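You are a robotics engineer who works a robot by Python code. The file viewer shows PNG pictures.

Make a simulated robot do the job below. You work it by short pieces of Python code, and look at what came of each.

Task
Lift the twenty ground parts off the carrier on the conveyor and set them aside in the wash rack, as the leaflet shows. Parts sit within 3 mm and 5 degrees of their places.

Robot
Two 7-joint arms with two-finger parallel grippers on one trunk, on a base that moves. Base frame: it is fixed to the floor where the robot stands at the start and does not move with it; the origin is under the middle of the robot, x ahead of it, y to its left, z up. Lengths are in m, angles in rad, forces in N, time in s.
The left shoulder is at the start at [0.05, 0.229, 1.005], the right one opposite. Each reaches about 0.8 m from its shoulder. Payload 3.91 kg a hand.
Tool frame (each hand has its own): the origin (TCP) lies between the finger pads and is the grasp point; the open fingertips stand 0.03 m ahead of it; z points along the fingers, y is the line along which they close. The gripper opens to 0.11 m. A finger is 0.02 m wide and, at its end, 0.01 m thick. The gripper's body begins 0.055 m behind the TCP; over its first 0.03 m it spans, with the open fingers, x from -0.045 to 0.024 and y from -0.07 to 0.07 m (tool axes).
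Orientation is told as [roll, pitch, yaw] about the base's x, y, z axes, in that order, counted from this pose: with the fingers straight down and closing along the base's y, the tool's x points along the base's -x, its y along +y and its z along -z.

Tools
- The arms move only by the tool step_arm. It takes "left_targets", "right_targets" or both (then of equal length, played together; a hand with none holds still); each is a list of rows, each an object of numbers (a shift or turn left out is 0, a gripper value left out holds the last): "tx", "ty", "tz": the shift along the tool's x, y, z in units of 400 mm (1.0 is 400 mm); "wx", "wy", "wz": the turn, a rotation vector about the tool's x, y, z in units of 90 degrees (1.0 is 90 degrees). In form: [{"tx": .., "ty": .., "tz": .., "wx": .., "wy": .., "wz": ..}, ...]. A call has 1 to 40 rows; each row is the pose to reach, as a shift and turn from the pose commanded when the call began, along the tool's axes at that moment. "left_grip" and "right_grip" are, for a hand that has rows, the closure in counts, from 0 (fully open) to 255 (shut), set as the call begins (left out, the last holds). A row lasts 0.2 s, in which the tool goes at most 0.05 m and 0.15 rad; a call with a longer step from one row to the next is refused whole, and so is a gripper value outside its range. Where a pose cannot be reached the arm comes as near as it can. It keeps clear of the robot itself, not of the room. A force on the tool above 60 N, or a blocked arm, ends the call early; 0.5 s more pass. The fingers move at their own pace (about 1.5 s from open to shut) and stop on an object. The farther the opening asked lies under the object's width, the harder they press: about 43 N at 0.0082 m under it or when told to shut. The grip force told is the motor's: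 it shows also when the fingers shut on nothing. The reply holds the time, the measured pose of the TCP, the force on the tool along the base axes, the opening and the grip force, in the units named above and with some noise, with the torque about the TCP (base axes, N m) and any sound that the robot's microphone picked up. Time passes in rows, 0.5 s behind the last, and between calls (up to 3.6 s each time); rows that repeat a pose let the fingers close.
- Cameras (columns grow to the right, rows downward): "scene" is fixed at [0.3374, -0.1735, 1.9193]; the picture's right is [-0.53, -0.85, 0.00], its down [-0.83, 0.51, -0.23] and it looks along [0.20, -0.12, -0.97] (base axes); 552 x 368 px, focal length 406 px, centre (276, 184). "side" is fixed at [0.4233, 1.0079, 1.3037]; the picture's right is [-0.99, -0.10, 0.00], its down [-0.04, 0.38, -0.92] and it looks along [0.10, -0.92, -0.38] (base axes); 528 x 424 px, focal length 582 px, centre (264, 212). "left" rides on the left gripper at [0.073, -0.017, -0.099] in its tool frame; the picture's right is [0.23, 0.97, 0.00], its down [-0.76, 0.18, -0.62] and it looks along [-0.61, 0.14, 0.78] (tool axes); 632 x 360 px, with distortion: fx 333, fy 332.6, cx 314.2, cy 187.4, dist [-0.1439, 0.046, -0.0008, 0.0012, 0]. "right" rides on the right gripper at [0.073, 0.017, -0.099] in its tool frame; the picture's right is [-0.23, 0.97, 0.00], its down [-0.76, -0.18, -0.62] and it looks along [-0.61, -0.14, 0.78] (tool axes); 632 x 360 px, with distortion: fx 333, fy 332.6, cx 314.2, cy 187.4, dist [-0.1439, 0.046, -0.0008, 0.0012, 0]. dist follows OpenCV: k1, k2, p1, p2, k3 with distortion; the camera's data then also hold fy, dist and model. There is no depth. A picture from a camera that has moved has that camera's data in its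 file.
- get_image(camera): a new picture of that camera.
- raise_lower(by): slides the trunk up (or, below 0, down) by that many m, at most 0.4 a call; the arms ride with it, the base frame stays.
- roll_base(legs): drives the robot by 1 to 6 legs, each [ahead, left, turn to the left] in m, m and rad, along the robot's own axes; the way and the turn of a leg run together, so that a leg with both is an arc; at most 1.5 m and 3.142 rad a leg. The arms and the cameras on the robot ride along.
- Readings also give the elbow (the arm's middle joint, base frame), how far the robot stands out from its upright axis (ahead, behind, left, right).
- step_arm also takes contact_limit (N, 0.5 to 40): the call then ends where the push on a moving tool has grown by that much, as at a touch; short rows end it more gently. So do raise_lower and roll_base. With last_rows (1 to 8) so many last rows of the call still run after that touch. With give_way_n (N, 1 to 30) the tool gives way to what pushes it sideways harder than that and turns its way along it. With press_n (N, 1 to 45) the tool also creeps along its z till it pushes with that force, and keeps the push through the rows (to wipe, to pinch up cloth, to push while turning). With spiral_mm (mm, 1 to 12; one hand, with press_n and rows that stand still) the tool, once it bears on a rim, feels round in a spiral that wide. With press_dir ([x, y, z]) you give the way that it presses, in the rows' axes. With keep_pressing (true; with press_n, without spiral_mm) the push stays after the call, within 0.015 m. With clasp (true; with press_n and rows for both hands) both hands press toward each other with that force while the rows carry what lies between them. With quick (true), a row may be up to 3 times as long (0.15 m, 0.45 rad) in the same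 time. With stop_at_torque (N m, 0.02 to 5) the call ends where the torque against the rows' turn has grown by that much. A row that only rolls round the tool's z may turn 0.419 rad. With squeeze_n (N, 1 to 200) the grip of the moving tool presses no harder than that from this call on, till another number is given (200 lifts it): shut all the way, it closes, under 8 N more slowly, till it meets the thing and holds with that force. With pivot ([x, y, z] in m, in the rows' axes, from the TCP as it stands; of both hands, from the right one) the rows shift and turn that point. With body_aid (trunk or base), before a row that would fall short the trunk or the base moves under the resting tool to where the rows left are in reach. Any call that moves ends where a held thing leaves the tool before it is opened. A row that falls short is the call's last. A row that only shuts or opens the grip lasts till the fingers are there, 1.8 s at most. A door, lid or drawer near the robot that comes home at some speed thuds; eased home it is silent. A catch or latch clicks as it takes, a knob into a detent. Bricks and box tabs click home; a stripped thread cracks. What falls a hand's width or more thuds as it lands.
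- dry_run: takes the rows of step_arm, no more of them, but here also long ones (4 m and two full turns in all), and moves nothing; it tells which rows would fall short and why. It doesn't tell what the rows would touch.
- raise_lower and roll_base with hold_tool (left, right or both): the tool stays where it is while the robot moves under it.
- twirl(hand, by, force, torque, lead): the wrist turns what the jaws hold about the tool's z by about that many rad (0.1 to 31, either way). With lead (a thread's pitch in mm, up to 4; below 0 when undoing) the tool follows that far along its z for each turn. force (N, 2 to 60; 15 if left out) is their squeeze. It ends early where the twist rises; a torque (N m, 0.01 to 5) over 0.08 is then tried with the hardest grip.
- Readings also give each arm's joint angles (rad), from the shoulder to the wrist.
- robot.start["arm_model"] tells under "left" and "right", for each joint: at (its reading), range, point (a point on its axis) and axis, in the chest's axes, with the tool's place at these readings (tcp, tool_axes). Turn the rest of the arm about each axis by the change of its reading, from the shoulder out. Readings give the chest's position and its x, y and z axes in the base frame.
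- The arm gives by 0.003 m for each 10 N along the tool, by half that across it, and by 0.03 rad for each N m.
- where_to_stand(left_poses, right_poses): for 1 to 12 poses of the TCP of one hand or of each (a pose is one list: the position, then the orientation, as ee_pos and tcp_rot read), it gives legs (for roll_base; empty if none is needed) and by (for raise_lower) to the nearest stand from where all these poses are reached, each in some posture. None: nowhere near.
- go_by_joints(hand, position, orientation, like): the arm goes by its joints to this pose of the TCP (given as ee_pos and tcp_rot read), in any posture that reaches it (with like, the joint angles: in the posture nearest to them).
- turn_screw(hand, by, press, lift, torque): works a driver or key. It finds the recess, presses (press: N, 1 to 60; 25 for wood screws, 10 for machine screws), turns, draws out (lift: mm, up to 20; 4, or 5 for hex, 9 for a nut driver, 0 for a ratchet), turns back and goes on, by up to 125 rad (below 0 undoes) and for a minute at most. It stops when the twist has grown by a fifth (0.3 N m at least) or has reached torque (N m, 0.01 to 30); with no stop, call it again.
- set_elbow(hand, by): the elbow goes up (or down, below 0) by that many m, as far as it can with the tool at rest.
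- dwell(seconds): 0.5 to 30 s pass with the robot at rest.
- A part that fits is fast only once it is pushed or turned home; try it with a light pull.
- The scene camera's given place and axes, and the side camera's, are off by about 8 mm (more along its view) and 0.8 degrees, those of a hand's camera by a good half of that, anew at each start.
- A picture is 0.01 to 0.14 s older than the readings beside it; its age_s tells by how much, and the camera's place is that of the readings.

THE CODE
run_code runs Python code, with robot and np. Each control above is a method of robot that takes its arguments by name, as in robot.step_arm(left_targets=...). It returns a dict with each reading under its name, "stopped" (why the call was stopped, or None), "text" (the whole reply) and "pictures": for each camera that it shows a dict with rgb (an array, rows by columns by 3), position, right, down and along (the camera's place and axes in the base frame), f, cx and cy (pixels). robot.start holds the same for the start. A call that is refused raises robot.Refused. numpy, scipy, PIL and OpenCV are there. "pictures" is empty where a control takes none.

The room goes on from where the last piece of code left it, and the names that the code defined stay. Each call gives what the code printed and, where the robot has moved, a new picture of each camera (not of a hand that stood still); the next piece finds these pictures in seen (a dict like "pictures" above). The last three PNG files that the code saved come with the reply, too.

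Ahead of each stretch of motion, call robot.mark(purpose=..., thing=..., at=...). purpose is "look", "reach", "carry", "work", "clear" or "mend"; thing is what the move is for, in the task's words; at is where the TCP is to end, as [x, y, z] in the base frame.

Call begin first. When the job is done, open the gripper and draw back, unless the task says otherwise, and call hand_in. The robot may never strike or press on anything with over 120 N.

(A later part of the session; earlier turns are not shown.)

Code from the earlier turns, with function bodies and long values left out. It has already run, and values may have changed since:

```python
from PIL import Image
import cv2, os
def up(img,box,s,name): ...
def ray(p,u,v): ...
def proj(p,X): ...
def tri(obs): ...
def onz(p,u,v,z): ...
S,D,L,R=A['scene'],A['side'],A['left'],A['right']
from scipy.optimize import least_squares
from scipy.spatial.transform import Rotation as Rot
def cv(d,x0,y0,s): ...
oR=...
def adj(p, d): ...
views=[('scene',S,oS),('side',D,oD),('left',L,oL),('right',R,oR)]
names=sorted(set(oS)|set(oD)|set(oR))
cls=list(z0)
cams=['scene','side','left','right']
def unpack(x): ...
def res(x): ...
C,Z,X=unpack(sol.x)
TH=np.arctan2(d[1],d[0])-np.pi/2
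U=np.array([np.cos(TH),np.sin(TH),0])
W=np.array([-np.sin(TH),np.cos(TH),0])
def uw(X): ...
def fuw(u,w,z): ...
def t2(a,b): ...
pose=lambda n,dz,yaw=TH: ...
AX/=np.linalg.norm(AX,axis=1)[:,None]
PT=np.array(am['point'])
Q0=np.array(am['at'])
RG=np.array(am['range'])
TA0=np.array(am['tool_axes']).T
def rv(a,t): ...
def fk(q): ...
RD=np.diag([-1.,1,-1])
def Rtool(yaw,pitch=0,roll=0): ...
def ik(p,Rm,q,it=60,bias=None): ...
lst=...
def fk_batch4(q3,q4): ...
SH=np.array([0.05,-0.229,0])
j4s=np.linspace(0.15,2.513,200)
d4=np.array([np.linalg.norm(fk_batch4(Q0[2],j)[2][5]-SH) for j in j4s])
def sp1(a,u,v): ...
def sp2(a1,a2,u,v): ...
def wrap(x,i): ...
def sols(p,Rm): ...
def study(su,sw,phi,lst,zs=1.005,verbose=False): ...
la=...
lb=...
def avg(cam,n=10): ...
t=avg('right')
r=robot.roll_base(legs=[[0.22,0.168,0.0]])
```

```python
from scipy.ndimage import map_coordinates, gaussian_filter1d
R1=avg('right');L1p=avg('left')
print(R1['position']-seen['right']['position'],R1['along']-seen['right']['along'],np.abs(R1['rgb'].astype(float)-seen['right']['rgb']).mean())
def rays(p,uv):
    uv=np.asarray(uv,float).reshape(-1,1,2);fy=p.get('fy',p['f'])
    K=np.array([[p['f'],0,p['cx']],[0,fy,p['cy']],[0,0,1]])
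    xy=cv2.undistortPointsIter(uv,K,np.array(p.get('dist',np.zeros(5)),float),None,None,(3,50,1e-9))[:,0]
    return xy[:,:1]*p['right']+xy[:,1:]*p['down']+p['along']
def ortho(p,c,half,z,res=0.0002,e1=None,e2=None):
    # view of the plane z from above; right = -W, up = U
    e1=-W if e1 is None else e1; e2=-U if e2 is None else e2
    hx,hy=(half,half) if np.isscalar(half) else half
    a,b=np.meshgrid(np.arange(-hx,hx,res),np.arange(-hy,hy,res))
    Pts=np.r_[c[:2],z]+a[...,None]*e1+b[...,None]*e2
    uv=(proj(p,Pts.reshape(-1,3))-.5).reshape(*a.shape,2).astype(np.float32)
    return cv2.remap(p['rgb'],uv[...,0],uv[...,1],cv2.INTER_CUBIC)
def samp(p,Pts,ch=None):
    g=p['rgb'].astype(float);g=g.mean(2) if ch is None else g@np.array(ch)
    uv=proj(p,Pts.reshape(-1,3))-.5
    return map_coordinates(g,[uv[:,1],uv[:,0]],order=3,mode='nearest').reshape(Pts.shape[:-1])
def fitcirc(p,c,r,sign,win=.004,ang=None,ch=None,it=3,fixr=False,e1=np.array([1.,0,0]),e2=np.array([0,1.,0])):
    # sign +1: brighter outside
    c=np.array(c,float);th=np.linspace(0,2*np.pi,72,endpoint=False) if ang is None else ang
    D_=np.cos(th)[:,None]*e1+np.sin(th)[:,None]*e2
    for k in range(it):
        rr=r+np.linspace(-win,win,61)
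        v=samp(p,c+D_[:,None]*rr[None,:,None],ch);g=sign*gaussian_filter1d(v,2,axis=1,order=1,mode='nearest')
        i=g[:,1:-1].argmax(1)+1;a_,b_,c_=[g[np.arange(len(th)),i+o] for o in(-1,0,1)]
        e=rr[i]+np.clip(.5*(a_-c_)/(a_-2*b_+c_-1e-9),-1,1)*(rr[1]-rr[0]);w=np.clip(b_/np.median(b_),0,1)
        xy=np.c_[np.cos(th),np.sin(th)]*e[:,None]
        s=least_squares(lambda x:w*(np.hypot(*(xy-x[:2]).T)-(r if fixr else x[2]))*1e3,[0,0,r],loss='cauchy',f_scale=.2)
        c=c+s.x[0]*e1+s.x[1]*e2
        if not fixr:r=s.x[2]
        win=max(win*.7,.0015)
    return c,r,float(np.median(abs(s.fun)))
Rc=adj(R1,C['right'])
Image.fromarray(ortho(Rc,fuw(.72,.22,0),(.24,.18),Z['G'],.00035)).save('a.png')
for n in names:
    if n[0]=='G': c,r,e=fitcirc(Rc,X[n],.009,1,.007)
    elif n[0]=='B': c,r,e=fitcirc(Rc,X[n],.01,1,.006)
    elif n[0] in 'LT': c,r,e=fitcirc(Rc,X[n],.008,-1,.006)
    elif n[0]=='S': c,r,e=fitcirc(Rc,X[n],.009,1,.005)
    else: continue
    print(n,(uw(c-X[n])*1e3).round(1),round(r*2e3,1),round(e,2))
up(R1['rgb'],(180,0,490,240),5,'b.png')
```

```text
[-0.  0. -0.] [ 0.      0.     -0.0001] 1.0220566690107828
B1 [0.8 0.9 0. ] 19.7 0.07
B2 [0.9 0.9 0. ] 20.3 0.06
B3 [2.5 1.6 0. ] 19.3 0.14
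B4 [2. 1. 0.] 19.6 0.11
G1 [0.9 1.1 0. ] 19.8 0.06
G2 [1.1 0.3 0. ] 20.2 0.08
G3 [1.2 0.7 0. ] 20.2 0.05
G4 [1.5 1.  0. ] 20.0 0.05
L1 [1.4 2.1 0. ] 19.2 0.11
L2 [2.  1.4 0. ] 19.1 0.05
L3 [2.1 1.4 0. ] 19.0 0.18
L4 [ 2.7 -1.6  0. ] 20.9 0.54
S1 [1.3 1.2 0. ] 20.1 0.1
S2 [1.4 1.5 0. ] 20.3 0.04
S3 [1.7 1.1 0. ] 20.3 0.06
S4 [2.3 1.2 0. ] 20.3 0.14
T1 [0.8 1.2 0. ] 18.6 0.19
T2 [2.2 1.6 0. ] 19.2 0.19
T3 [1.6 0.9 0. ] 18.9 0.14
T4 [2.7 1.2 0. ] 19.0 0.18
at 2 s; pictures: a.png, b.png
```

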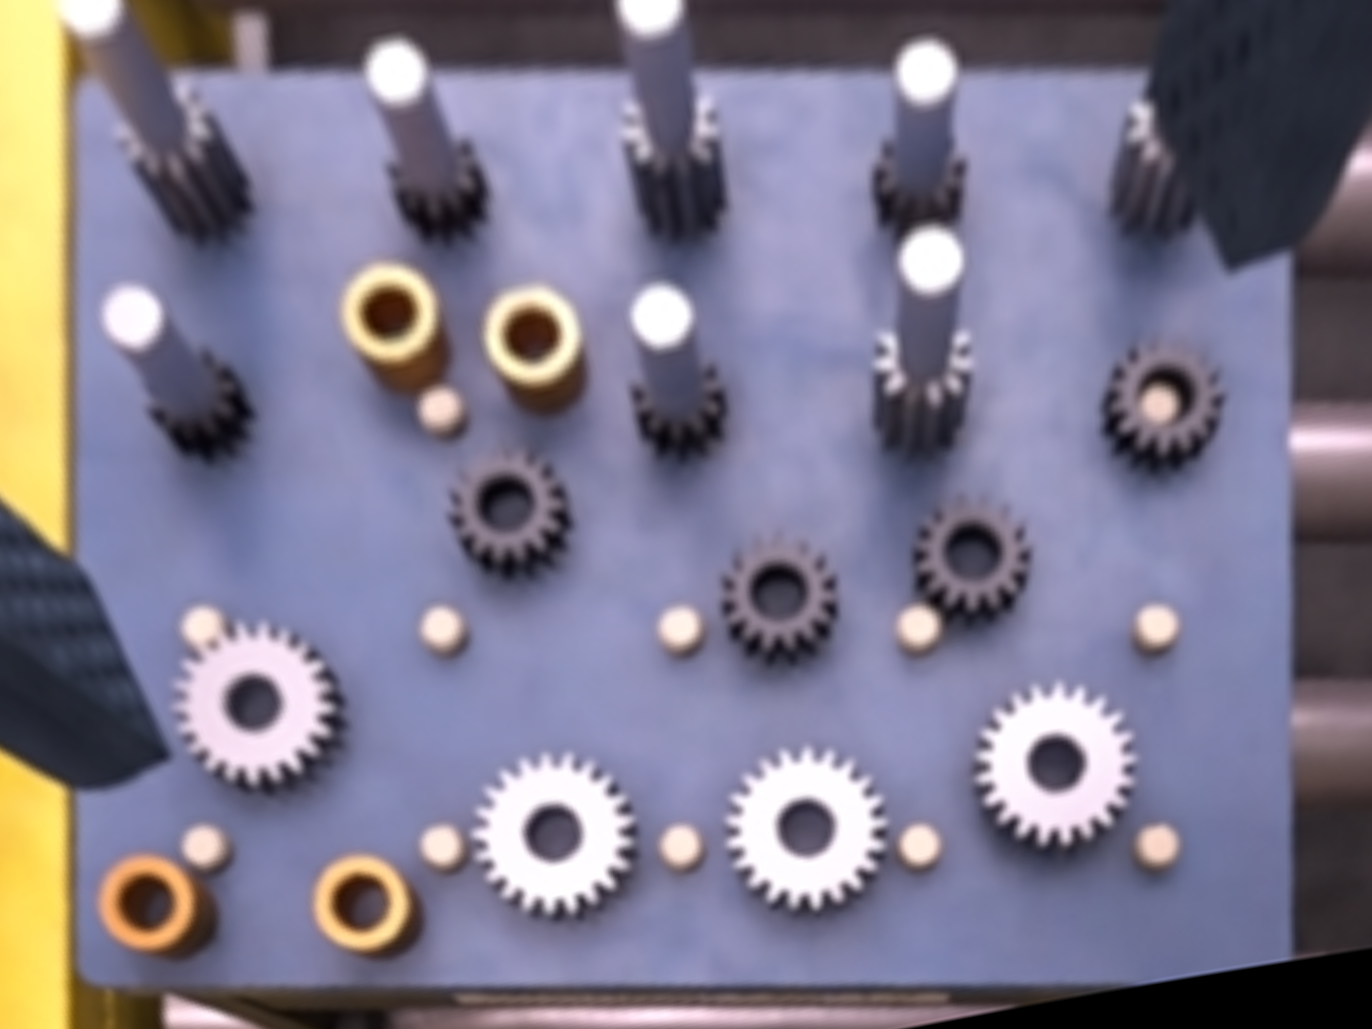

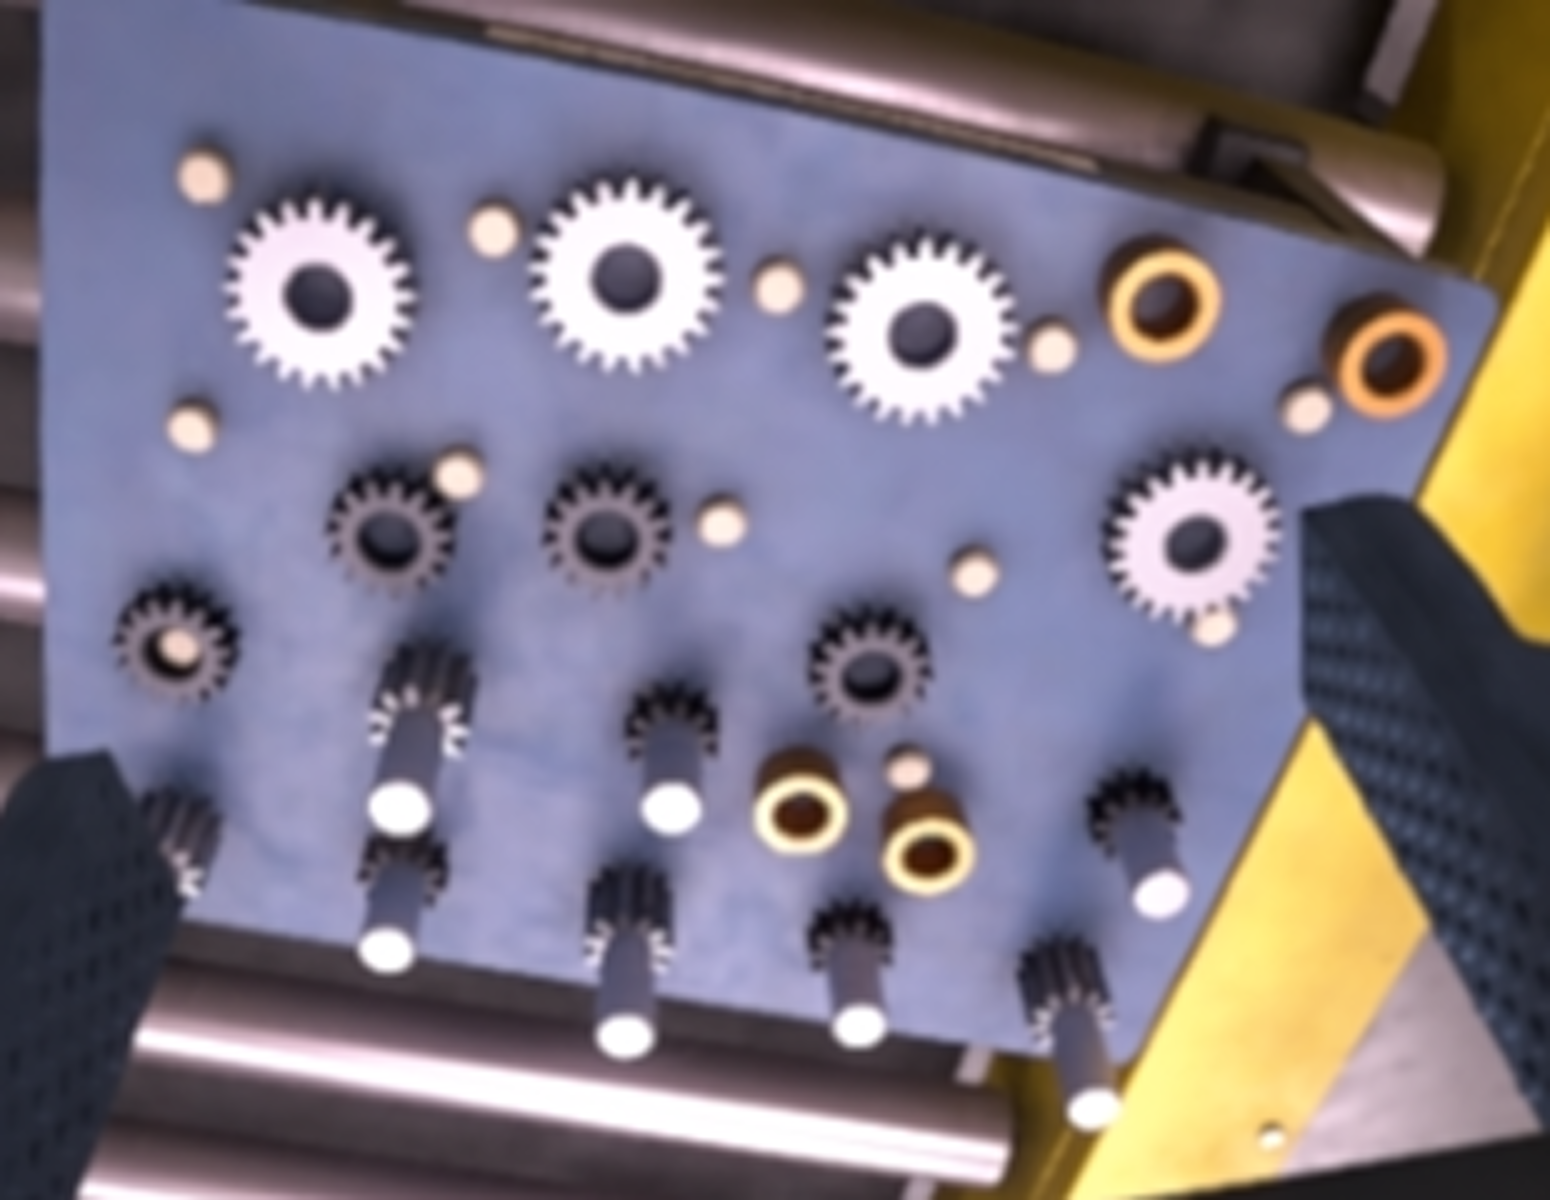

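```python
RAD=dict(G=(.010,1),B=(.010,1),S=(.010,1),L=(.009,-1),T=(.009,-1),H=(.009,1))
VW=[]  # views: cam, picture, observations{name:(u,v)}, sigma px
for c,p,o in views[:2]: VW.append(dict(cam=c,p=p,o=o,s=.4))
def auto(cam,p,ns,win=.004,lim=.25,verbose=False):
    q=adj(p,C[cam]);o={}
    for n in ns:
        uv=proj(q,X[n])[0]
        if not(5<uv[0]<627 and 5<uv[1]<355): continue
        r0,sg=RAD[n[0]];c,r,e=fitcirc(q,X[n],r0,sg,win)
        ok=e<lim and abs(r-r0)<.0015
        if verbose: print(n,(uw(c-X[n])*1e3).round(1)[:2],round(r*2e3,1),round(e,2),'' if ok else 'REJ')
        if ok:o[n]=tuple(proj(q,c)[0])
    return o
VW.append(dict(cam='left',p=L,o=auto('left',L,['G1','G2','G4','B1','B2','B3','B4','S1','T1','T2','T3','L2']),s=.2))
VW.append(dict(cam='right',p=R,o=auto('right',R,['G3','G4','S1','S2','S3','L3','H1','H2','H3','H4','H5','H6'],verbose=True),s=.2))
VW[-1]['o'].update({k:oR[k] for k in('P2','P3','sA')})
VW.append(dict(cam='right',p=R1,o=auto('right',R1,[n for n in names if n[0] in 'GBSLT' and n!='L4'],.005),s=.2))
VW.append(dict(cam='left',p=L1p,o=auto('left',L1p,['G1','B1','B3','B4','S1','T3','L2'],.005,verbose=True),s=.2))
def bundle(extra=None,verbose=True):
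    global C,Z,X,DV
    nv=len(VW);nc=len(cls);o1=24+nc;o2=o1+2*len(names)
    def unp(x):
        C_={c:x[6*i:6*i+6] for i,c in enumerate(cams)};Z_=dict(zip(cls,x[24:o1]));xy=x[o1:o2].reshape(-1,2)
        return C_,Z_,{n:np.r_[xy[i],Z_[n[0]]] for i,n in enumerate(names)},x[o2:].reshape(-1,6)
    def f(x):
        C_,Z_,X_,dv=unp(x);r=[]
        for v,d in zip(VW,dv):
            q=adj(v['p'],C_[v['cam']]+d)
            if v['o']: r.append(((proj(q,np.array([X_[n] for n in v['o']]))-np.array(list(v['o'].values())))/v['s']).ravel())
            r.append(d/np.array([.0003]*3+[.0008]*3))
        for c in cams: r.append(C_[c]/((1 if c in('scene','side') else .55)*np.array([.005,.005,.008,.008,.008,.008])))
        if extra: r.append(extra(C_,Z_,X_))
        return np.concatenate(r)
    x0=np.r_[np.ravel([C[c] for c in cams]),[Z[k] for k in cls],np.ravel([X[n][:2] for n in names]),np.zeros(6*nv)]
    s=least_squares(f,x0,loss='soft_l1',x_scale=.001,max_nfev=25);Xo=X;C,Z,X,DV=unp(s.x)
    sd=np.sqrt(np.diag(np.linalg.inv(s.jac.T@s.jac)))
    if verbose:
        print('rms',np.sqrt(np.mean(s.fun**2)).round(2),'C',C['right'],'sd',sd[18:24]);print({k:round(float(v),4) for k,v in Z.items()},sd[24:o1])
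        print('shift G2',uw(X['G2']-Xo['G2']),'P2',uw(X['P2']-Xo['P2']),'maxdv',abs(DV).max(0))
bundle()
def pose_of(r,h='right'): return np.array(r[h+'_ee_pos']),Rot.from_euler('xyz',r[h+'_tcp_rot']).as_matrix()@RD
# right camera in the tool frame
def tool_cam(p,r):
    t,Rm=pose_of(r);q=dict(p);q['position']=Rm.T@(p['position']-t)
    for k in('right','down','along'):q[k]=Rm.T@p[k]
    return q
print({k:v for k,v in tool_cam(R1,r).items() if k in('position','right','down','along')})
tc=tool_cam(adj(R1,C['right']),r)
def toolview(tc,o,e1,e2,a0,a1,b0,b1,res=.00012):
    a,b=np.meshgrid(np.arange(a0,a1,res),np.arange(b0,b1,res));Pts=np.array(o)+a[...,None]*np.array(e1)+b[...,None]*np.array(e2)
    uv=(proj(tc,Pts.reshape(-1,3))-.5).reshape(*a.shape,2).astype(np.float32)
    im=cv2.remap(tc['rgb'],uv[...,0],uv[...,1],cv2.INTER_CUBIC);im=(255*(im/255.)**.6).astype(np.uint8)
    for v in np.arange(np.ceil(a0*100),a1*100): x=int((v/100-a0)/res);im[::4,x:x+1]=(255,255,0);cv2.putText(im,str(int(v*10)),(x+2,12),0,.45,(255,0,0))
    for v in np.arange(np.ceil(b0*100),b1*100): y=int((v/100-b0)/res);im[y:y+1,::4]=(255,255,0);cv2.putText(im,str(int(v*10)),(2,y+12),0,.45,(255,0,0))
    return im
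Image.fromarray(toolview(tc,[.01,0,0],[0,1,0],[0,0,1],-.1,.1,-.06,.05,.00014)).save('a.png')
up(D['rgb'],(300,60,370,180),9,'b.png')
```

```text
G3 [0.6 0.3] 19.1 0.07 
G4 [0.6 0.3] 19.5 0.08 
S1 [1.3 1.5] 18.3 0.17 
S2 [1.  1.3] 19.1 0.1 
S3 [1.1 0.7] 19.1 0.07 
L3 [0.6 0.7] 18.5 0.26 REJ
H1 [ 0. -0.] 16.9 0.11 
H2 [-0.   0.2] 16.9 0.12 
H3 [-0.2  0. ] 16.7 0.11 
H4 [-0.1 -0.1] 16.6 0.1 
H5 [-0.3  0.1] 16.5 0.09 
H6 [-0.1 -0.1] 16.6 0.12 
G1 [-0.  -0.8] 20.2 0.08 
B1 [-0.  -0.8] 20.6 0.05 
B3 [1.2 0.2] 19.9 0.1 
B4 [ 0.7 -0.2] 19.8 0.13 
S1 [ 0.6 -0.2] 20.4 0.11 
T3 [ 0.3 -0.1] 18.4 0.13 
L2 [0.4 0.3] 18.5 0.13 
rms 0.36 C [-0.0027  0.0016 -0.0054  0.0005 -0.0003 -0.0054] sd [0.0026 0.0022 0.0042 0.0026 0.0024 0.0021]
{'G': 0.6544, 'B': 0.6605, 'S': 0.6543, 'L': 0.7206, 'T': 0.6956, 'p': 0.6444, 'P': 0.8428, 'H': 0.8038, 's': 0.7761} [0.0037 0.0037 0.0038 0.0038 0.0038 0.0038 0.0038 0.0037 0.0038]
shift G2 [ 0.0015 -0.0013 -0.0019] P2 [ 0.0017 -0.0011 -0.0015] maxdv [0.0001 0.0001 0.     0.0006 0.0002 0.0003]
Traceback (most recent call last):
  File "code11", line 48, in <module>
    print({k:v for k,v in tool_cam(R1,r).items() if k in('position','right','down','along')})
                          ~~~~~~~~^^^^^^
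  File "code11", line 45, in tool_cam
    t,Rm=pose_of(r);q=dict(p);q['position']=Rm.T@(p['position']-t)
         ~~~~~~~^^^
  File "code11", line 42, in pose_of
    def pose_of(r,h='right'): return np.array(r[h+'_ee_pos']),Rot.from_euler('xyz',r[h+'_tcp_rot']).as_matrix()@RD
                                              ~^^^^^^^^^^^^^
IndexError: invalid index to scalar variable.
at 2 s; pictures: none, as the robot has not moved
```

```python
ST=dict(right_ee_pos=[0.5679,-0.0597,1.0387],right_tcp_rot=[-0.002,0.002,0.002])
for p_,r_ in((R1,ST),(robot.start['pictures']['right'],robot.start)):
    print({k:v for k,v in tool_cam(p_,r_).items() if k in('position','right','down','along')})
tc=tool_cam(adj(R1,C['right']),ST)
def toolview(tc,o,e1,e2,a0,a1,b0,b1,res=.00012):
    a,b=np.meshgrid(np.arange(a0,a1,res),np.arange(b0,b1,res));Pts=np.array(o)+a[...,None]*np.array(e1)+b[...,None]*np.array(e2)
    uv=(proj(tc,Pts.reshape(-1,3))-.5).reshape(*a.shape,2).astype(np.float32)
    im=cv2.remap(tc['rgb'],uv[...,0],uv[...,1],cv2.INTER_CUBIC);im=(255*(im/255.)**.6).astype(np.uint8)
    for v in np.arange(np.ceil(a0*100),a1*100): x=int((v/100-a0)/res);im[::4,x:x+1]=(255,255,0);cv2.putText(im,str(int(v*10)),(x+2,12),0,.45,(255,0,0))
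    for v in np.arange(np.ceil(b0*100),b1*100): y=int((v/100-b0)/res);im[y:y+1,::4]=(255,255,0);cv2.putText(im,str(int(v*10)),(2,y+12),0,.45,(255,0,0))
    return im
Image.fromarray(toolview(tc,[.01,0,0],[0,1,0],[0,0,1],-.1,.1,-.06,.05,.00014)).save('a.png')
up(D['rgb'],(300,60,370,180),9,'b.png')
```

```text
{'position': array([ 0.0727,  0.0161, -0.0979]), 'right': array([-0.2279,  0.9737, -0.0009]), 'down': array([-0.7617, -0.1788, -0.6227]), 'along': array([-0.6065, -0.1412,  0.7824])}
{'position': array([ 0.074 ,  0.0166, -0.0978]), 'right': array([-0.2274,  0.9738, -0.0016]), 'down': array([-0.7621, -0.179 , -0.6223]), 'along': array([-0.6063, -0.1402,  0.7827])}
at 2 s; pictures: a.png, b.png
```

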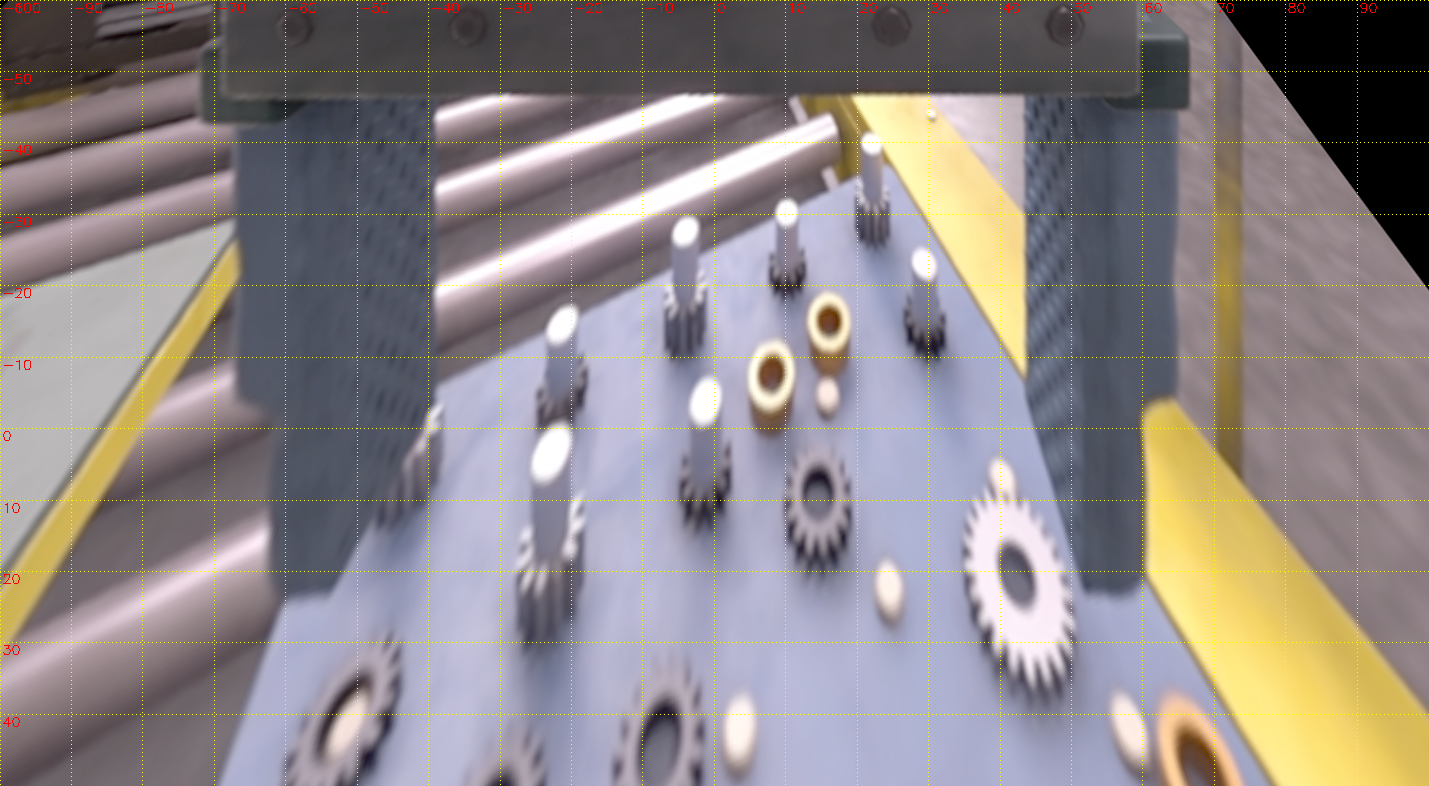

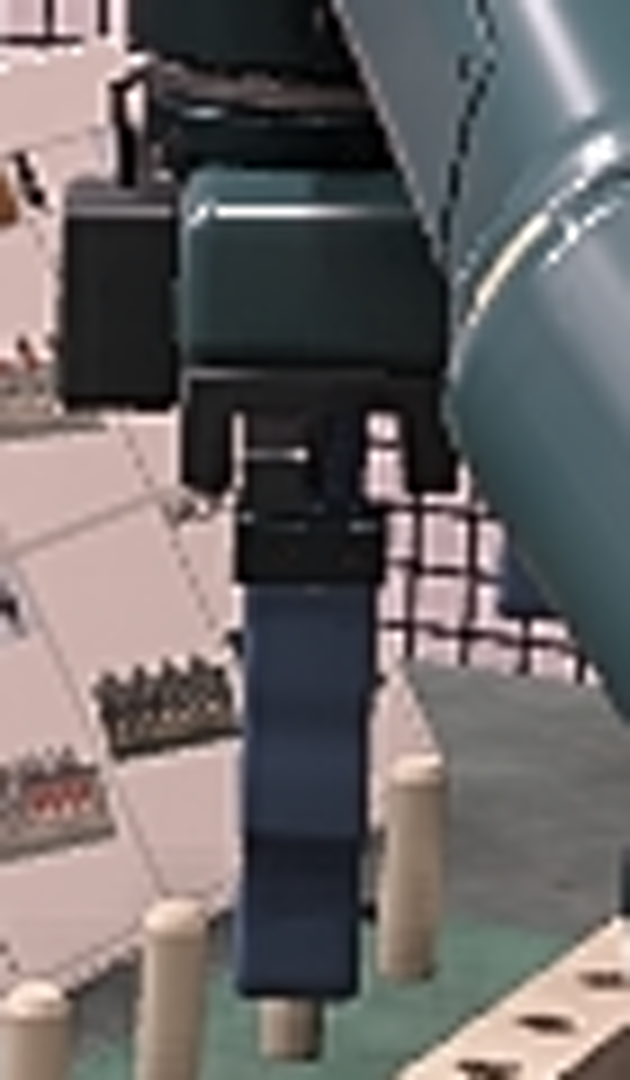

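```python
DIA=dict(G=.0575,B=.032,S=.0425,L=.018,T=.018)
CYL=dict(G=[(.029,.016)],B=[(.016,.022)],S=[(.0215,.016)],L=[(.017,.042),(.009,.083)],T=[(.017,.018),(.009,.058)],p=[(.0075,.015)])
def rectd(P,x0,x1,y0,y1): return np.hypot(max(x0-P[0],0,P[0]-x1),max(y0-P[1],0,P[1]-y1))
def clear(n,yr,gone=(),op=.009,tip=.003):
    Rm=Rtool(TH+np.radians(yr));h=(DIA[n[0]]+op)/2;best=(9,'');bb=(9,'')
    for m in names:
        if m==n or m in gone or m[0] not in CYL or (n,m)==('S4','p12'):continue
        P=Rm.T@(X[m]-X[n]);Pa=[P[0],abs(P[1])]
        for r_,ht in CYL[m[0]]:
            for z_,th,wd in((0,.0105,.0105),(.027,.016,.0105),(.071,.022,.013)):
                if ht>tip+z_: best=min(best,(rectd(Pa,-wd,wd,h,h+th)-r_,m))
            if ht>tip+.085-.012: bb=min(bb,(rectd(P,-.045,.024,-.07,.07)-r_,m))
    return best,bb
gone=[]
for n in ['G2','G3','G4','G1','B2','B1','B4','B3','S4','S2','S3','S1']:
    print(n,' '.join(f"{yr}:{clear(n,yr,gone)[0][0]*1e3:.0f}/{min(clear(n,yr,gone)[1][0]*1e3,99):.0f}" for yr in range(-120,61,15)));gone.append(n)
```

```text
G2 -120:19/99 -105:29/99 -90:37/99 -75:29/99 -60:20/99 -45:11/99 -30:2/99 -15:-8/99 0:-8/99 15:-8/99 30:1/99 45:11/99 60:19/99
G3 -120:20/75 -105:17/78 -90:17/73 -75:17/65 -60:17/69 -45:8/82 -30:-1/98 -15:-8/99 0:-8/98 15:-7/83 30:1/69 45:11/65 60:20/73
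G4 -120:9/75 -105:12/61 -90:14/55 -75:11/59 -60:1/57 -45:-6/48 -30:-6/47 -15:-2/59 0:8/76 15:2/84 30:3/82 45:2/71 60:9/55
G1 -120:0/99 -105:0/99 -90:4/99 -75:-5/99 -60:-8/96 -45:-8/95 -30:-2/99 -15:7/99 0:16/99 15:18/99 30:12/99 45:2/99 60:0/95
B2 -120:-6/99 -105:-2/99 -90:5/99 -75:11/99 -60:17/99 -45:23/99 -30:18/99 -15:12/99 0:6/99 15:-1/99 30:-6/99 45:-5/99 60:-6/99
B1 -120:-8/99 -105:-8/99 -90:-5/99 -75:1/99 -60:7/99 -45:13/99 -30:18/99 -15:14/99 0:8/99 15:2/99 30:-4/99 45:-8/99 60:-8/99
B4 -120:2/-1 -105:3/-7 -90:2/-5 -75:2/9 -60:7/19 -45:3/24 -30:1/24 -15:2/18 0:0/7 15:0/-8 30:1/-6 45:-1/-1 60:2/-1
B3 -120:6/20 -105:1/28 -90:-5/38 -75:-8/22 -60:-8/7 -45:-8/9 -30:-4/9 -15:2/3 0:8/-1 15:14/16 30:13/28 45:7/29 60:6/34
S4 -120:23/8 -105:19/-4 -90:20/-1 -75:18/-3 -60:21/-9 -45:29/0 -30:29/10 -15:26/5 0:28/7 15:26/4 30:28/-5 45:29/3 60:23/-9
S2 -120:9/6 -105:16/1 -90:23/-5 -75:23/12 -60:20/24 -45:11/30 -30:5/31 -15:-0/26 0:-8/16 15:-7/1 30:-7/-1 45:1/5 60:9/6
S3 -120:-8/11 -105:-5/-1 -90:-1/-9 -75:-0/-9 -60:-1/-9 -45:2/-9 -30:12/-9 -15:14/-5 0:6/2 15:-1/5 30:-8/4 45:-8/-1 60:-8/-9
S1 -120:3/51 -105:2/48 -90:7/39 -75:1/41 -60:2/56 -45:1/70 -30:4/62 -15:12/58 0:19/62 15:14/45 30:5/38 45:2/45 60:3/51
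at 2 s; pictures: none, as the robot has not moved
```

```python
from scipy.interpolate import CubicSpline
CMD=[np.array([0.5679,-0.0597,1.0387]),Rtool(-0.001)]
LOG=[]
def cnt(w): return int(round(255*(1-w/0.11)))
def Ry(yr): return Rtool(TH+np.radians(yr))
def rows_of(poses):
    t0,R0=CMD;rows=[]
    for t,Rm in poses:
        d=R0.T@(t-t0)/.4;w=Rot.from_matrix(R0.T@Rm).as_rotvec()/(np.pi/2)
        rows.append(dict(zip(('tx','ty','tz','wx','wy','wz'),map(float,np.r_[d,w]))))
    return rows
def path(pts,R1_,blend=.04,vmax=.044,wmax=.135,turn=(0,1),acc=.016,v0=.008,v1=.006):
    # polyline with rounded corners, eased at both ends; the hand turns over the part 'turn' of the way
    pts=[CMD[0]]+[np.array(p,float) for p in pts];dense=[pts[0]]
    bl=[blend]*(len(pts)-2) if np.isscalar(blend) else blend
    for i in range(1,len(pts)-1):
        a,b,c=pts[i-1:i+2];la,lc=np.linalg.norm(a-b),np.linalg.norm(c-b)
        A_=b+(a-b)/la*min(bl[i-1],la*(.5 if i>1 else 1));C_=b+(c-b)/lc*min(bl[i-1],lc*(.5 if i<len(pts)-2 else 1))
        dense+=[(1-s)**2*A_+2*s*(1-s)*b+s*s*C_ for s in np.linspace(0,1,15)]
    dense=np.array(dense+[pts[-1]]);s=np.r_[0,np.cumsum(np.linalg.norm(np.diff(dense,axis=0),axis=1))];Lt=max(s[-1],1e-6)
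    w=Rot.from_matrix(CMD[1].T@R1_).as_rotvec();g=np.linspace(0,Lt,400)
    f=np.clip((g/Lt-turn[0])/(turn[1]-turn[0]),0,1);f=.5*f+.5*f*f*(3-2*f)
    v=np.minimum(vmax,wmax/np.maximum(np.gradient(f,g)*np.linalg.norm(w),1e-9))
    v=np.minimum(v,np.minimum(np.sqrt(v0**2+2*acc*g),np.sqrt(v1**2+2*acc*.7*(Lt-g))))
    T=np.r_[0,np.cumsum(np.diff(g)/(.5*(v[1:]+v[:-1])))];n=max(1,int(np.ceil(T[-1])));gs=np.interp(np.arange(1,n+1)*T[-1]/n,T,g)
    return [(np.array([np.interp(x,s,dense[:,k]) for k in range(3)]),CMD[1]@Rot.from_rotvec(w*np.interp(x,g,f)).as_matrix()) for x in gs]
MOUNT=[]
def show(r):
    t,Rm=pose_of(r)
    print('t',r['time_s'],'stop:',r['stopped'],'uwz',uw(t).round(4),'err mm',(uw(t-CMD[0])*1e3).round(1),'rot mrad',(Rot.from_matrix(Rm@CMD[1].T).as_rotvec()*1e3).round(1),'F',r['right_force'],'w',r['right_width'],'g',r['right_gripper_force'],'q',np.round(r['right_joint angles'],2),'elb',uw(np.array(r['right_elbow'])).round(2),'chest',np.round(r['chest position'],3))
    known=set(robot.start)|{'stopped','text','pictures'}
    for k in r:
        if k not in known: print('  +',k,r[k])
def run(poses,grip=None,**kw):
    global last
    if grip is not None: kw['right_grip']=grip
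    r=robot.step_arm(right_targets=rows_of(poses),**kw);last=r
    if r['stopped'] is None: CMD[0],CMD[1]=poses[-1]
    else: print(r['text']);CMD[0]=pose_of(r)[0]
    LOG.append(r);show(r)
    if 'right' in r['pictures']:
        q=tool_cam(r['pictures']['right'],r);MOUNT.append(np.r_[q['position'],q['right'],q['down'],q['along']])
    return r
tgt=np.r_[X['G2'][:2],.735]
ps=path([tgt+[0,0,.06],tgt],Ry(-60),turn=(0,.92))
print(len(ps),robot.dry_run(right_targets=rows_of(ps))['text'])
robot.mark(purpose='reach',thing='large gear',at=[*map(float,X['G2'][:2]),.675])
r=run(ps,cnt(.068));print(r['text'])
```

```text
14 every row is in reach
t 5.2 stop: None uwz [0.6075 0.2624 0.7356] err mm [-1.3 -2.5  0.6] rot mrad [-2.3  2.8  0.6] F [-0.7, -0.4, 0.9] w 0.0685 g 0.1 q [ 1.58  0.76 -1.83  1.83 -1.63  1.32 -0.59] elb [ 0.57 -0.02  1.  ] chest [0.221 0.169 1.004]
  + right joints allow a turn about the tool's z of [3.491, -2.269]
time_s: 5.2
left_ee_pos: [0.6252, 0.2703, 1.0561]
left_tcp_rot: [0.0, 0.0, 0.003]
left_force: [0.9, -0.3, 0.0]
left_wrist_torque: [-0.02, 0.02, -0.03]
left_width: 0.1098
left_gripper_force: 0.0
left_joint angles: [1.934, 0.473, -1.253, 1.628, -1.183, 2.012, -1.845]
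left_elbow: [0.5318, 0.5225, 1.1107]
right_ee_pos: [0.6616, -0.013, 0.7356]
right_tcp_rot: [-0.003, -0.002, -1.474]
right_force: [-0.7, -0.4, 0.9]
right_wrist_torque: [-0.02, -0.03, 0.01]
right_width: 0.0685
right_gripper_force: 0.1
right_joint angles: [1.578, 0.759, -1.834, 1.831, -1.63, 1.325, -0.588]
right_elbow: [0.5081, -0.2582, 0.9989]
right joints allow a turn about the tool's z of: [3.491, -2.269]
trunk travel left (down, up): [-0.225, 0.278]
robot x, y, heading: [0.2193, 0.1667, -0.001]
stands out: [0.5, 0.295, 0.421, 0.495]
chest position: [0.2212, 0.1686, 1.004]
chest axes: [[1.0, 0.0015, 0.0], [-0.0015, 1.0, 0.0], [0.0, 0.0, 1.0]]
at 5 s; pictures: scene, right, side
```

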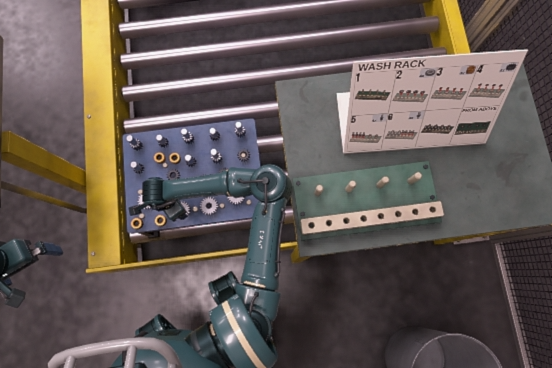

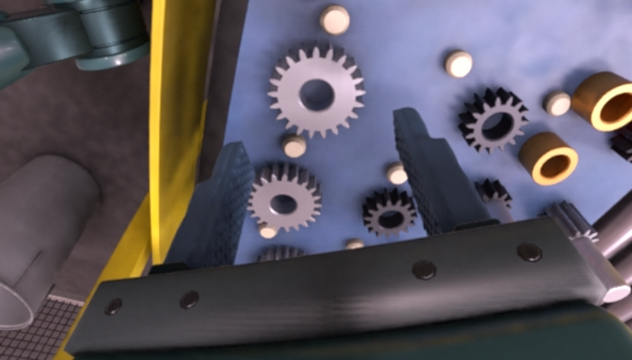

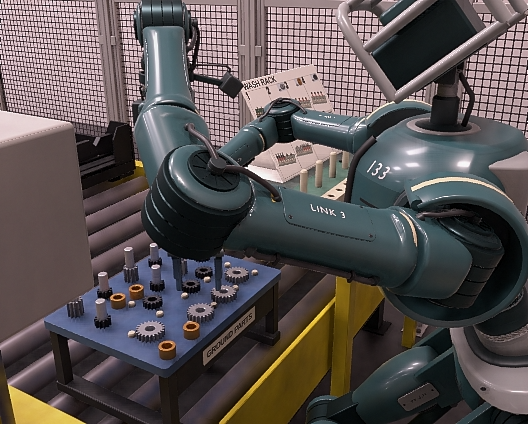

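```python
R2=avg('right');print(R2['position']-seen['right']['position'],R2['along']-seen['right']['along'],R2['age_s'],seen['right']['age_s'])
print(MOUNT[-1], tool_cam(R2,r)['position'])
o=auto('right',R2,['G2','G3','S1','S2','B4','B3'],.007,verbose=True)
def overlay(cam,p,name,s=2.5,ns=None):
    q=adj(p,C[cam]);im=cv2.resize(p['rgb'],None,fx=s,fy=s,interpolation=cv2.INTER_CUBIC);th=np.linspace(0,6.283,24)
    for n in (ns or names):
        if (X[n]-q['position'])@q['along']<.03: continue
        d=X[n]-q['position']
        if np.linalg.norm(np.cross(d,q['along']))/(d@q['along'])>1.4: continue
        for u_,v_ in proj(q,X[n]+RAD.get(n[0],(.007,))[0]*np.c_[np.cos(th),np.sin(th),0*th]): cv2.circle(im,(int(u_*s),int(v_*s)),1,(255,0,0),-1)
    Image.fromarray(im).save(name)
overlay('right',R2,'a.png')
```

```text
[0. 0. 0.] [-0. -0. -0.] 0.05 0.05
Traceback (most recent call last):
  File "code15", line 3, in <module>
    print(MOUNT[-1], tool_cam(R2,r)['position'])
          ~~~~~^^^^
IndexError: list index out of range
at 5 s; pictures: none, as the robot has not moved
```

```python
def logmount(p,r):
    q=tool_cam(p,r);MOUNT.append(np.r_[q['position'],q['right'],q['down'],q['along']])
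logmount(robot.start['pictures']['right'],robot.start);logmount(R1,ST);logmount(R2,r);print(np.array(MOUNT))
o=auto('right',R2,['G2','G3','S1','S2','B4','B3'],.007,verbose=True)
def overlay(cam,p,name,s=2.5,ns=None):
    q=adj(p,C[cam]);im=cv2.resize(p['rgb'],None,fx=s,fy=s,interpolation=cv2.INTER_CUBIC);th=np.linspace(0,6.283,24)
    for n in (ns or names):
        d=X[n]-q['position']
        if d@q['along']<.03 or np.linalg.norm(np.cross(d,q['along']))/(d@q['along'])>1.4: continue
        for u_,v_ in proj(q,X[n]+RAD.get(n[0],(.007,))[0]*np.c_[np.cos(th),np.sin(th),0*th]): cv2.circle(im,(int(u_*s),int(v_*s)),1,(255,0,0),-1)
    Image.fromarray(im).save(name)
overlay('right',R2,'a.png')
```

```text
[[ 0.074   0.0166 -0.0978 -0.2274  0.9738 -0.0016 -0.7621 -0.179  -0.6223 -0.6063 -0.1402  0.7827]
 [ 0.0727  0.0161 -0.0979 -0.2279  0.9737 -0.0009 -0.7617 -0.1788 -0.6227 -0.6065 -0.1412  0.7824]
 [ 0.0748  0.018  -0.0975 -0.2272  0.9739  0.0015 -0.7619 -0.1767 -0.6231 -0.6065 -0.1427  0.7822]]
G2 [-2.9 -1.8] 20.2 0.1 
G3 [-2.8 -1.8] 19.4 0.1 
S1 [-2.1 -2.2] 21.4 0.06 
S2 [-2.6 -1.6] 19.4 0.08 
B4 [-1.9 -2. ] 20.9 0.13 
B3 [-1.8 -1.9] 21.1 0.06
at 5 s; pictures: a.png
```

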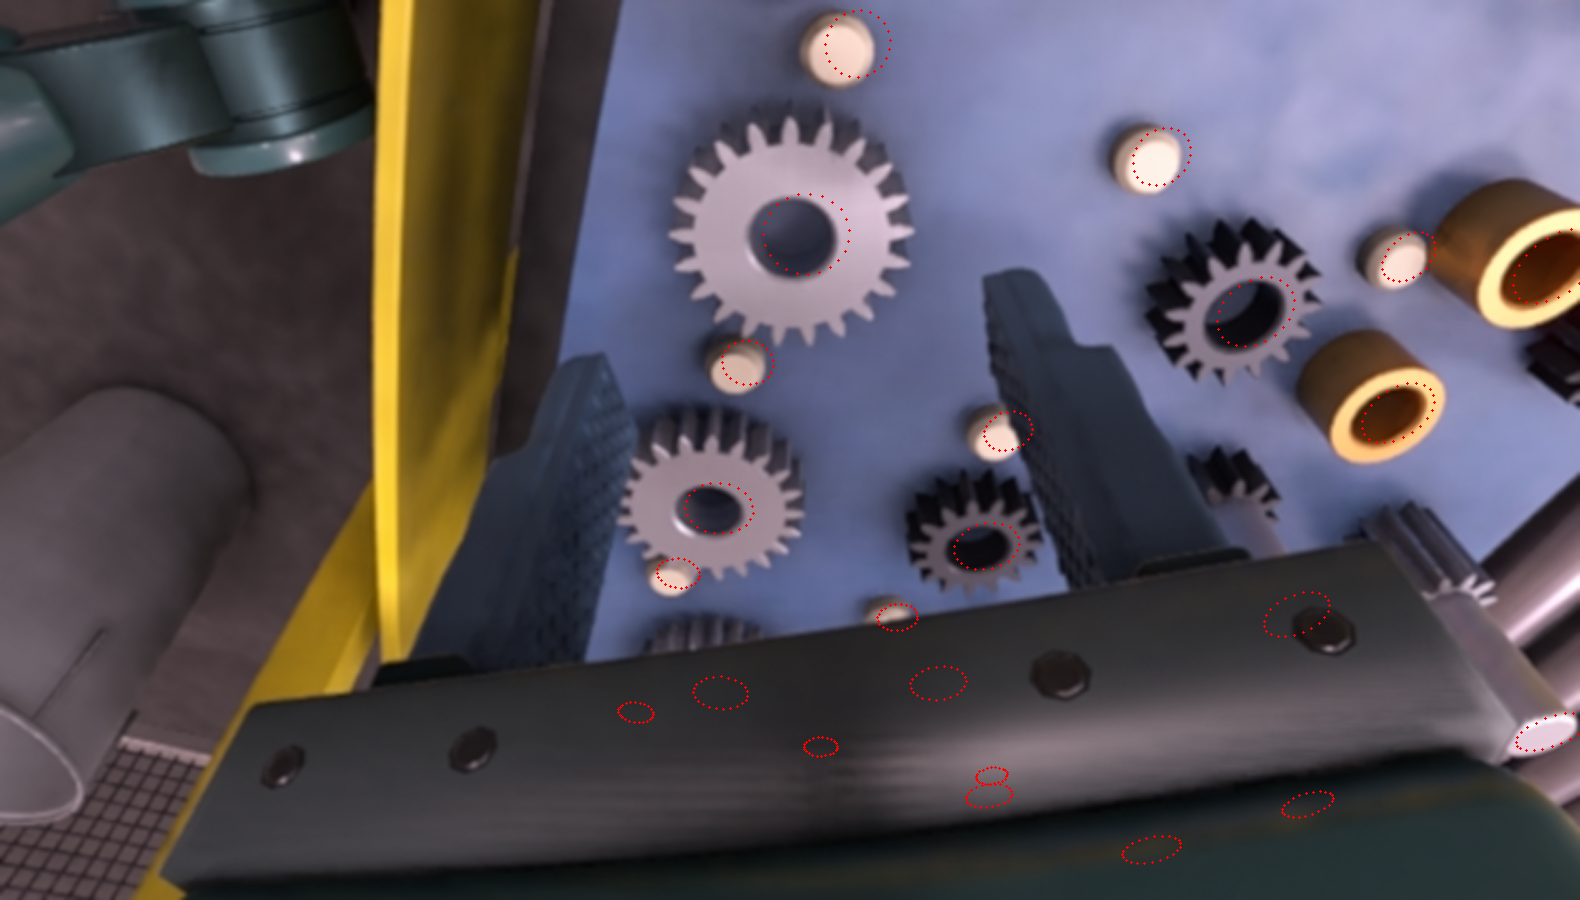

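```python
VW.append(dict(cam='right',p=R2,o=o,s=.3));bundle()
def mount():
    m=np.mean(MOUNT,0);M=m[3:].reshape(3,3).T;u_,_,vt=np.linalg.svd(M);return m[:3],u_@vt
def tcp(p):
    mp,mM=mount();M=np.stack([p['right'],p['down'],p['along']],1);Rm=M@mM.T;return p['position']-Rm@mp,Rm
def tcam(p):
    t,Rm=tcp(p);q=adj(p,C['right']);q['position']=Rm.T@(q['position']-t)
    for k in('right','down','along'):q[k]=Rm.T@q[k]
    return q
print(tcam(R2)['position'],uw(tcp(R2)[0]-CMD[0])*1e3)
auto('right',R2,['G2','G3','S1','S2','B4','B3'],.004,verbose=True)
Image.fromarray(toolview(tcam(R2),[.01,0,0],[0,1,0],[0,0,1],-.07,.07,-.05,.045,.0001)).save('a.png')
```

```text
rms 0.37 C [-0.0008  0.0008 -0.0076 -0.0008 -0.0017 -0.0066] sd [0.0009 0.0018 0.0023 0.0018 0.0021 0.0019]
{'G': 0.6562, 'B': 0.6624, 'S': 0.6562, 'L': 0.7226, 'T': 0.6976, 'p': 0.6464, 'P': 0.8447, 'H': 0.8055, 's': 0.778} [0.0028 0.0028 0.0028 0.0029 0.0029 0.0029 0.003  0.0029 0.0029]
shift G2 [-0.0019  0.0006  0.0019] P2 [-0.0017  0.001   0.0018] maxdv [0.0001 0.0002 0.0001 0.0007 0.0004 0.0004]
[ 0.078   0.0171 -0.1042] [-0.9751 -1.1599  0.3986]
G2 [-0.1  0. ] 20.1 0.1 
G3 [-0.1  0. ] 19.3 0.09 
S1 [ 0.1 -0.2] 21.3 0.06 
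S2 [-0.1  0.2] 19.3 0.08 
B4 [ 0.1 -0. ] 20.8 0.13 
B3 [ 0.1 -0.1] 21.1 0.05
at 5 s; pictures: a.png
```

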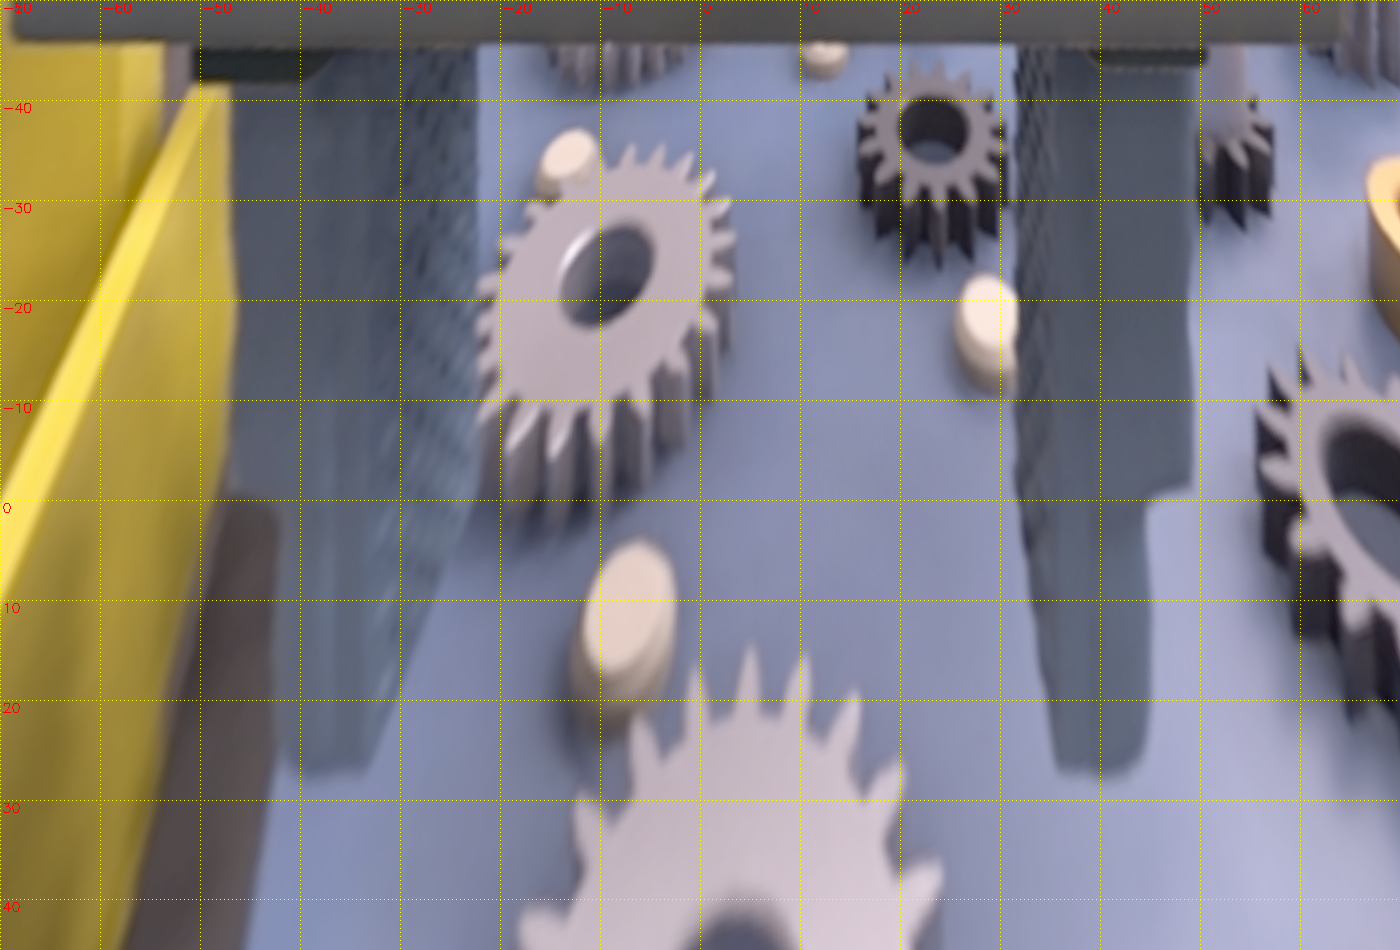

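```python
def settled(n=6):
    p=avg('right',n);logmount(p,last) if False else None
    t,Rm=tcp(p);return p,t,Rm
YC=.001
p,t,Rm=settled();err=t-CMD[0]
tgt=np.r_[X['G2'][:2],.672]-Ry(-60)[:,1]*YC-err
r=run(path([np.r_[tgt[:2],.71],tgt],Ry(-60),blend=.01,vmax=.02),contact_limit=6)
p,t,Rm=settled();logmount(p,r);print(uw(t),uw(t-CMD[0])*1e3,MOUNT[-1][:3])
o=auto('right',p,['G2','S1','B4','B3','B2'],.003,verbose=True);R3=p;o3=o
print('gear in tool',Rm.T@(X['G2']-t))
Image.fromarray(ortho(adj(p,C['right']),X['G2'],.05,Z['G'],.0001)).save('a.png')
```

```text
t 8.1 stop: None uwz [0.6073 0.2651 0.6711] err mm [ 0.4 -1.  -0.5] rot mrad [-2.4  3.8  0.6] F [-0.2, 0.3, -0.2] w 0.0685 g 0.1 q [ 1.48  0.71 -1.9   1.76 -1.72  1.2  -0.58] elb [ 0.57 -0.01  0.97] chest [0.222 0.169 1.002]
  + right joints allow a turn about the tool's z of [3.665, -2.443]
[0.6074 0.265  0.6724] [ 0.3995 -1.0958  0.7568] [ 0.0737  0.0169 -0.099 ]
G2 [1.3 0.3] 20.0 0.12 
S1 [0.9 0.4] 19.2 0.08 
B4 [0.4 0.1] 18.3 0.09 
gear in tool [ 0.0007 -0.0001  0.0161]
at 8 s; pictures: scene, right, side, a.png
```

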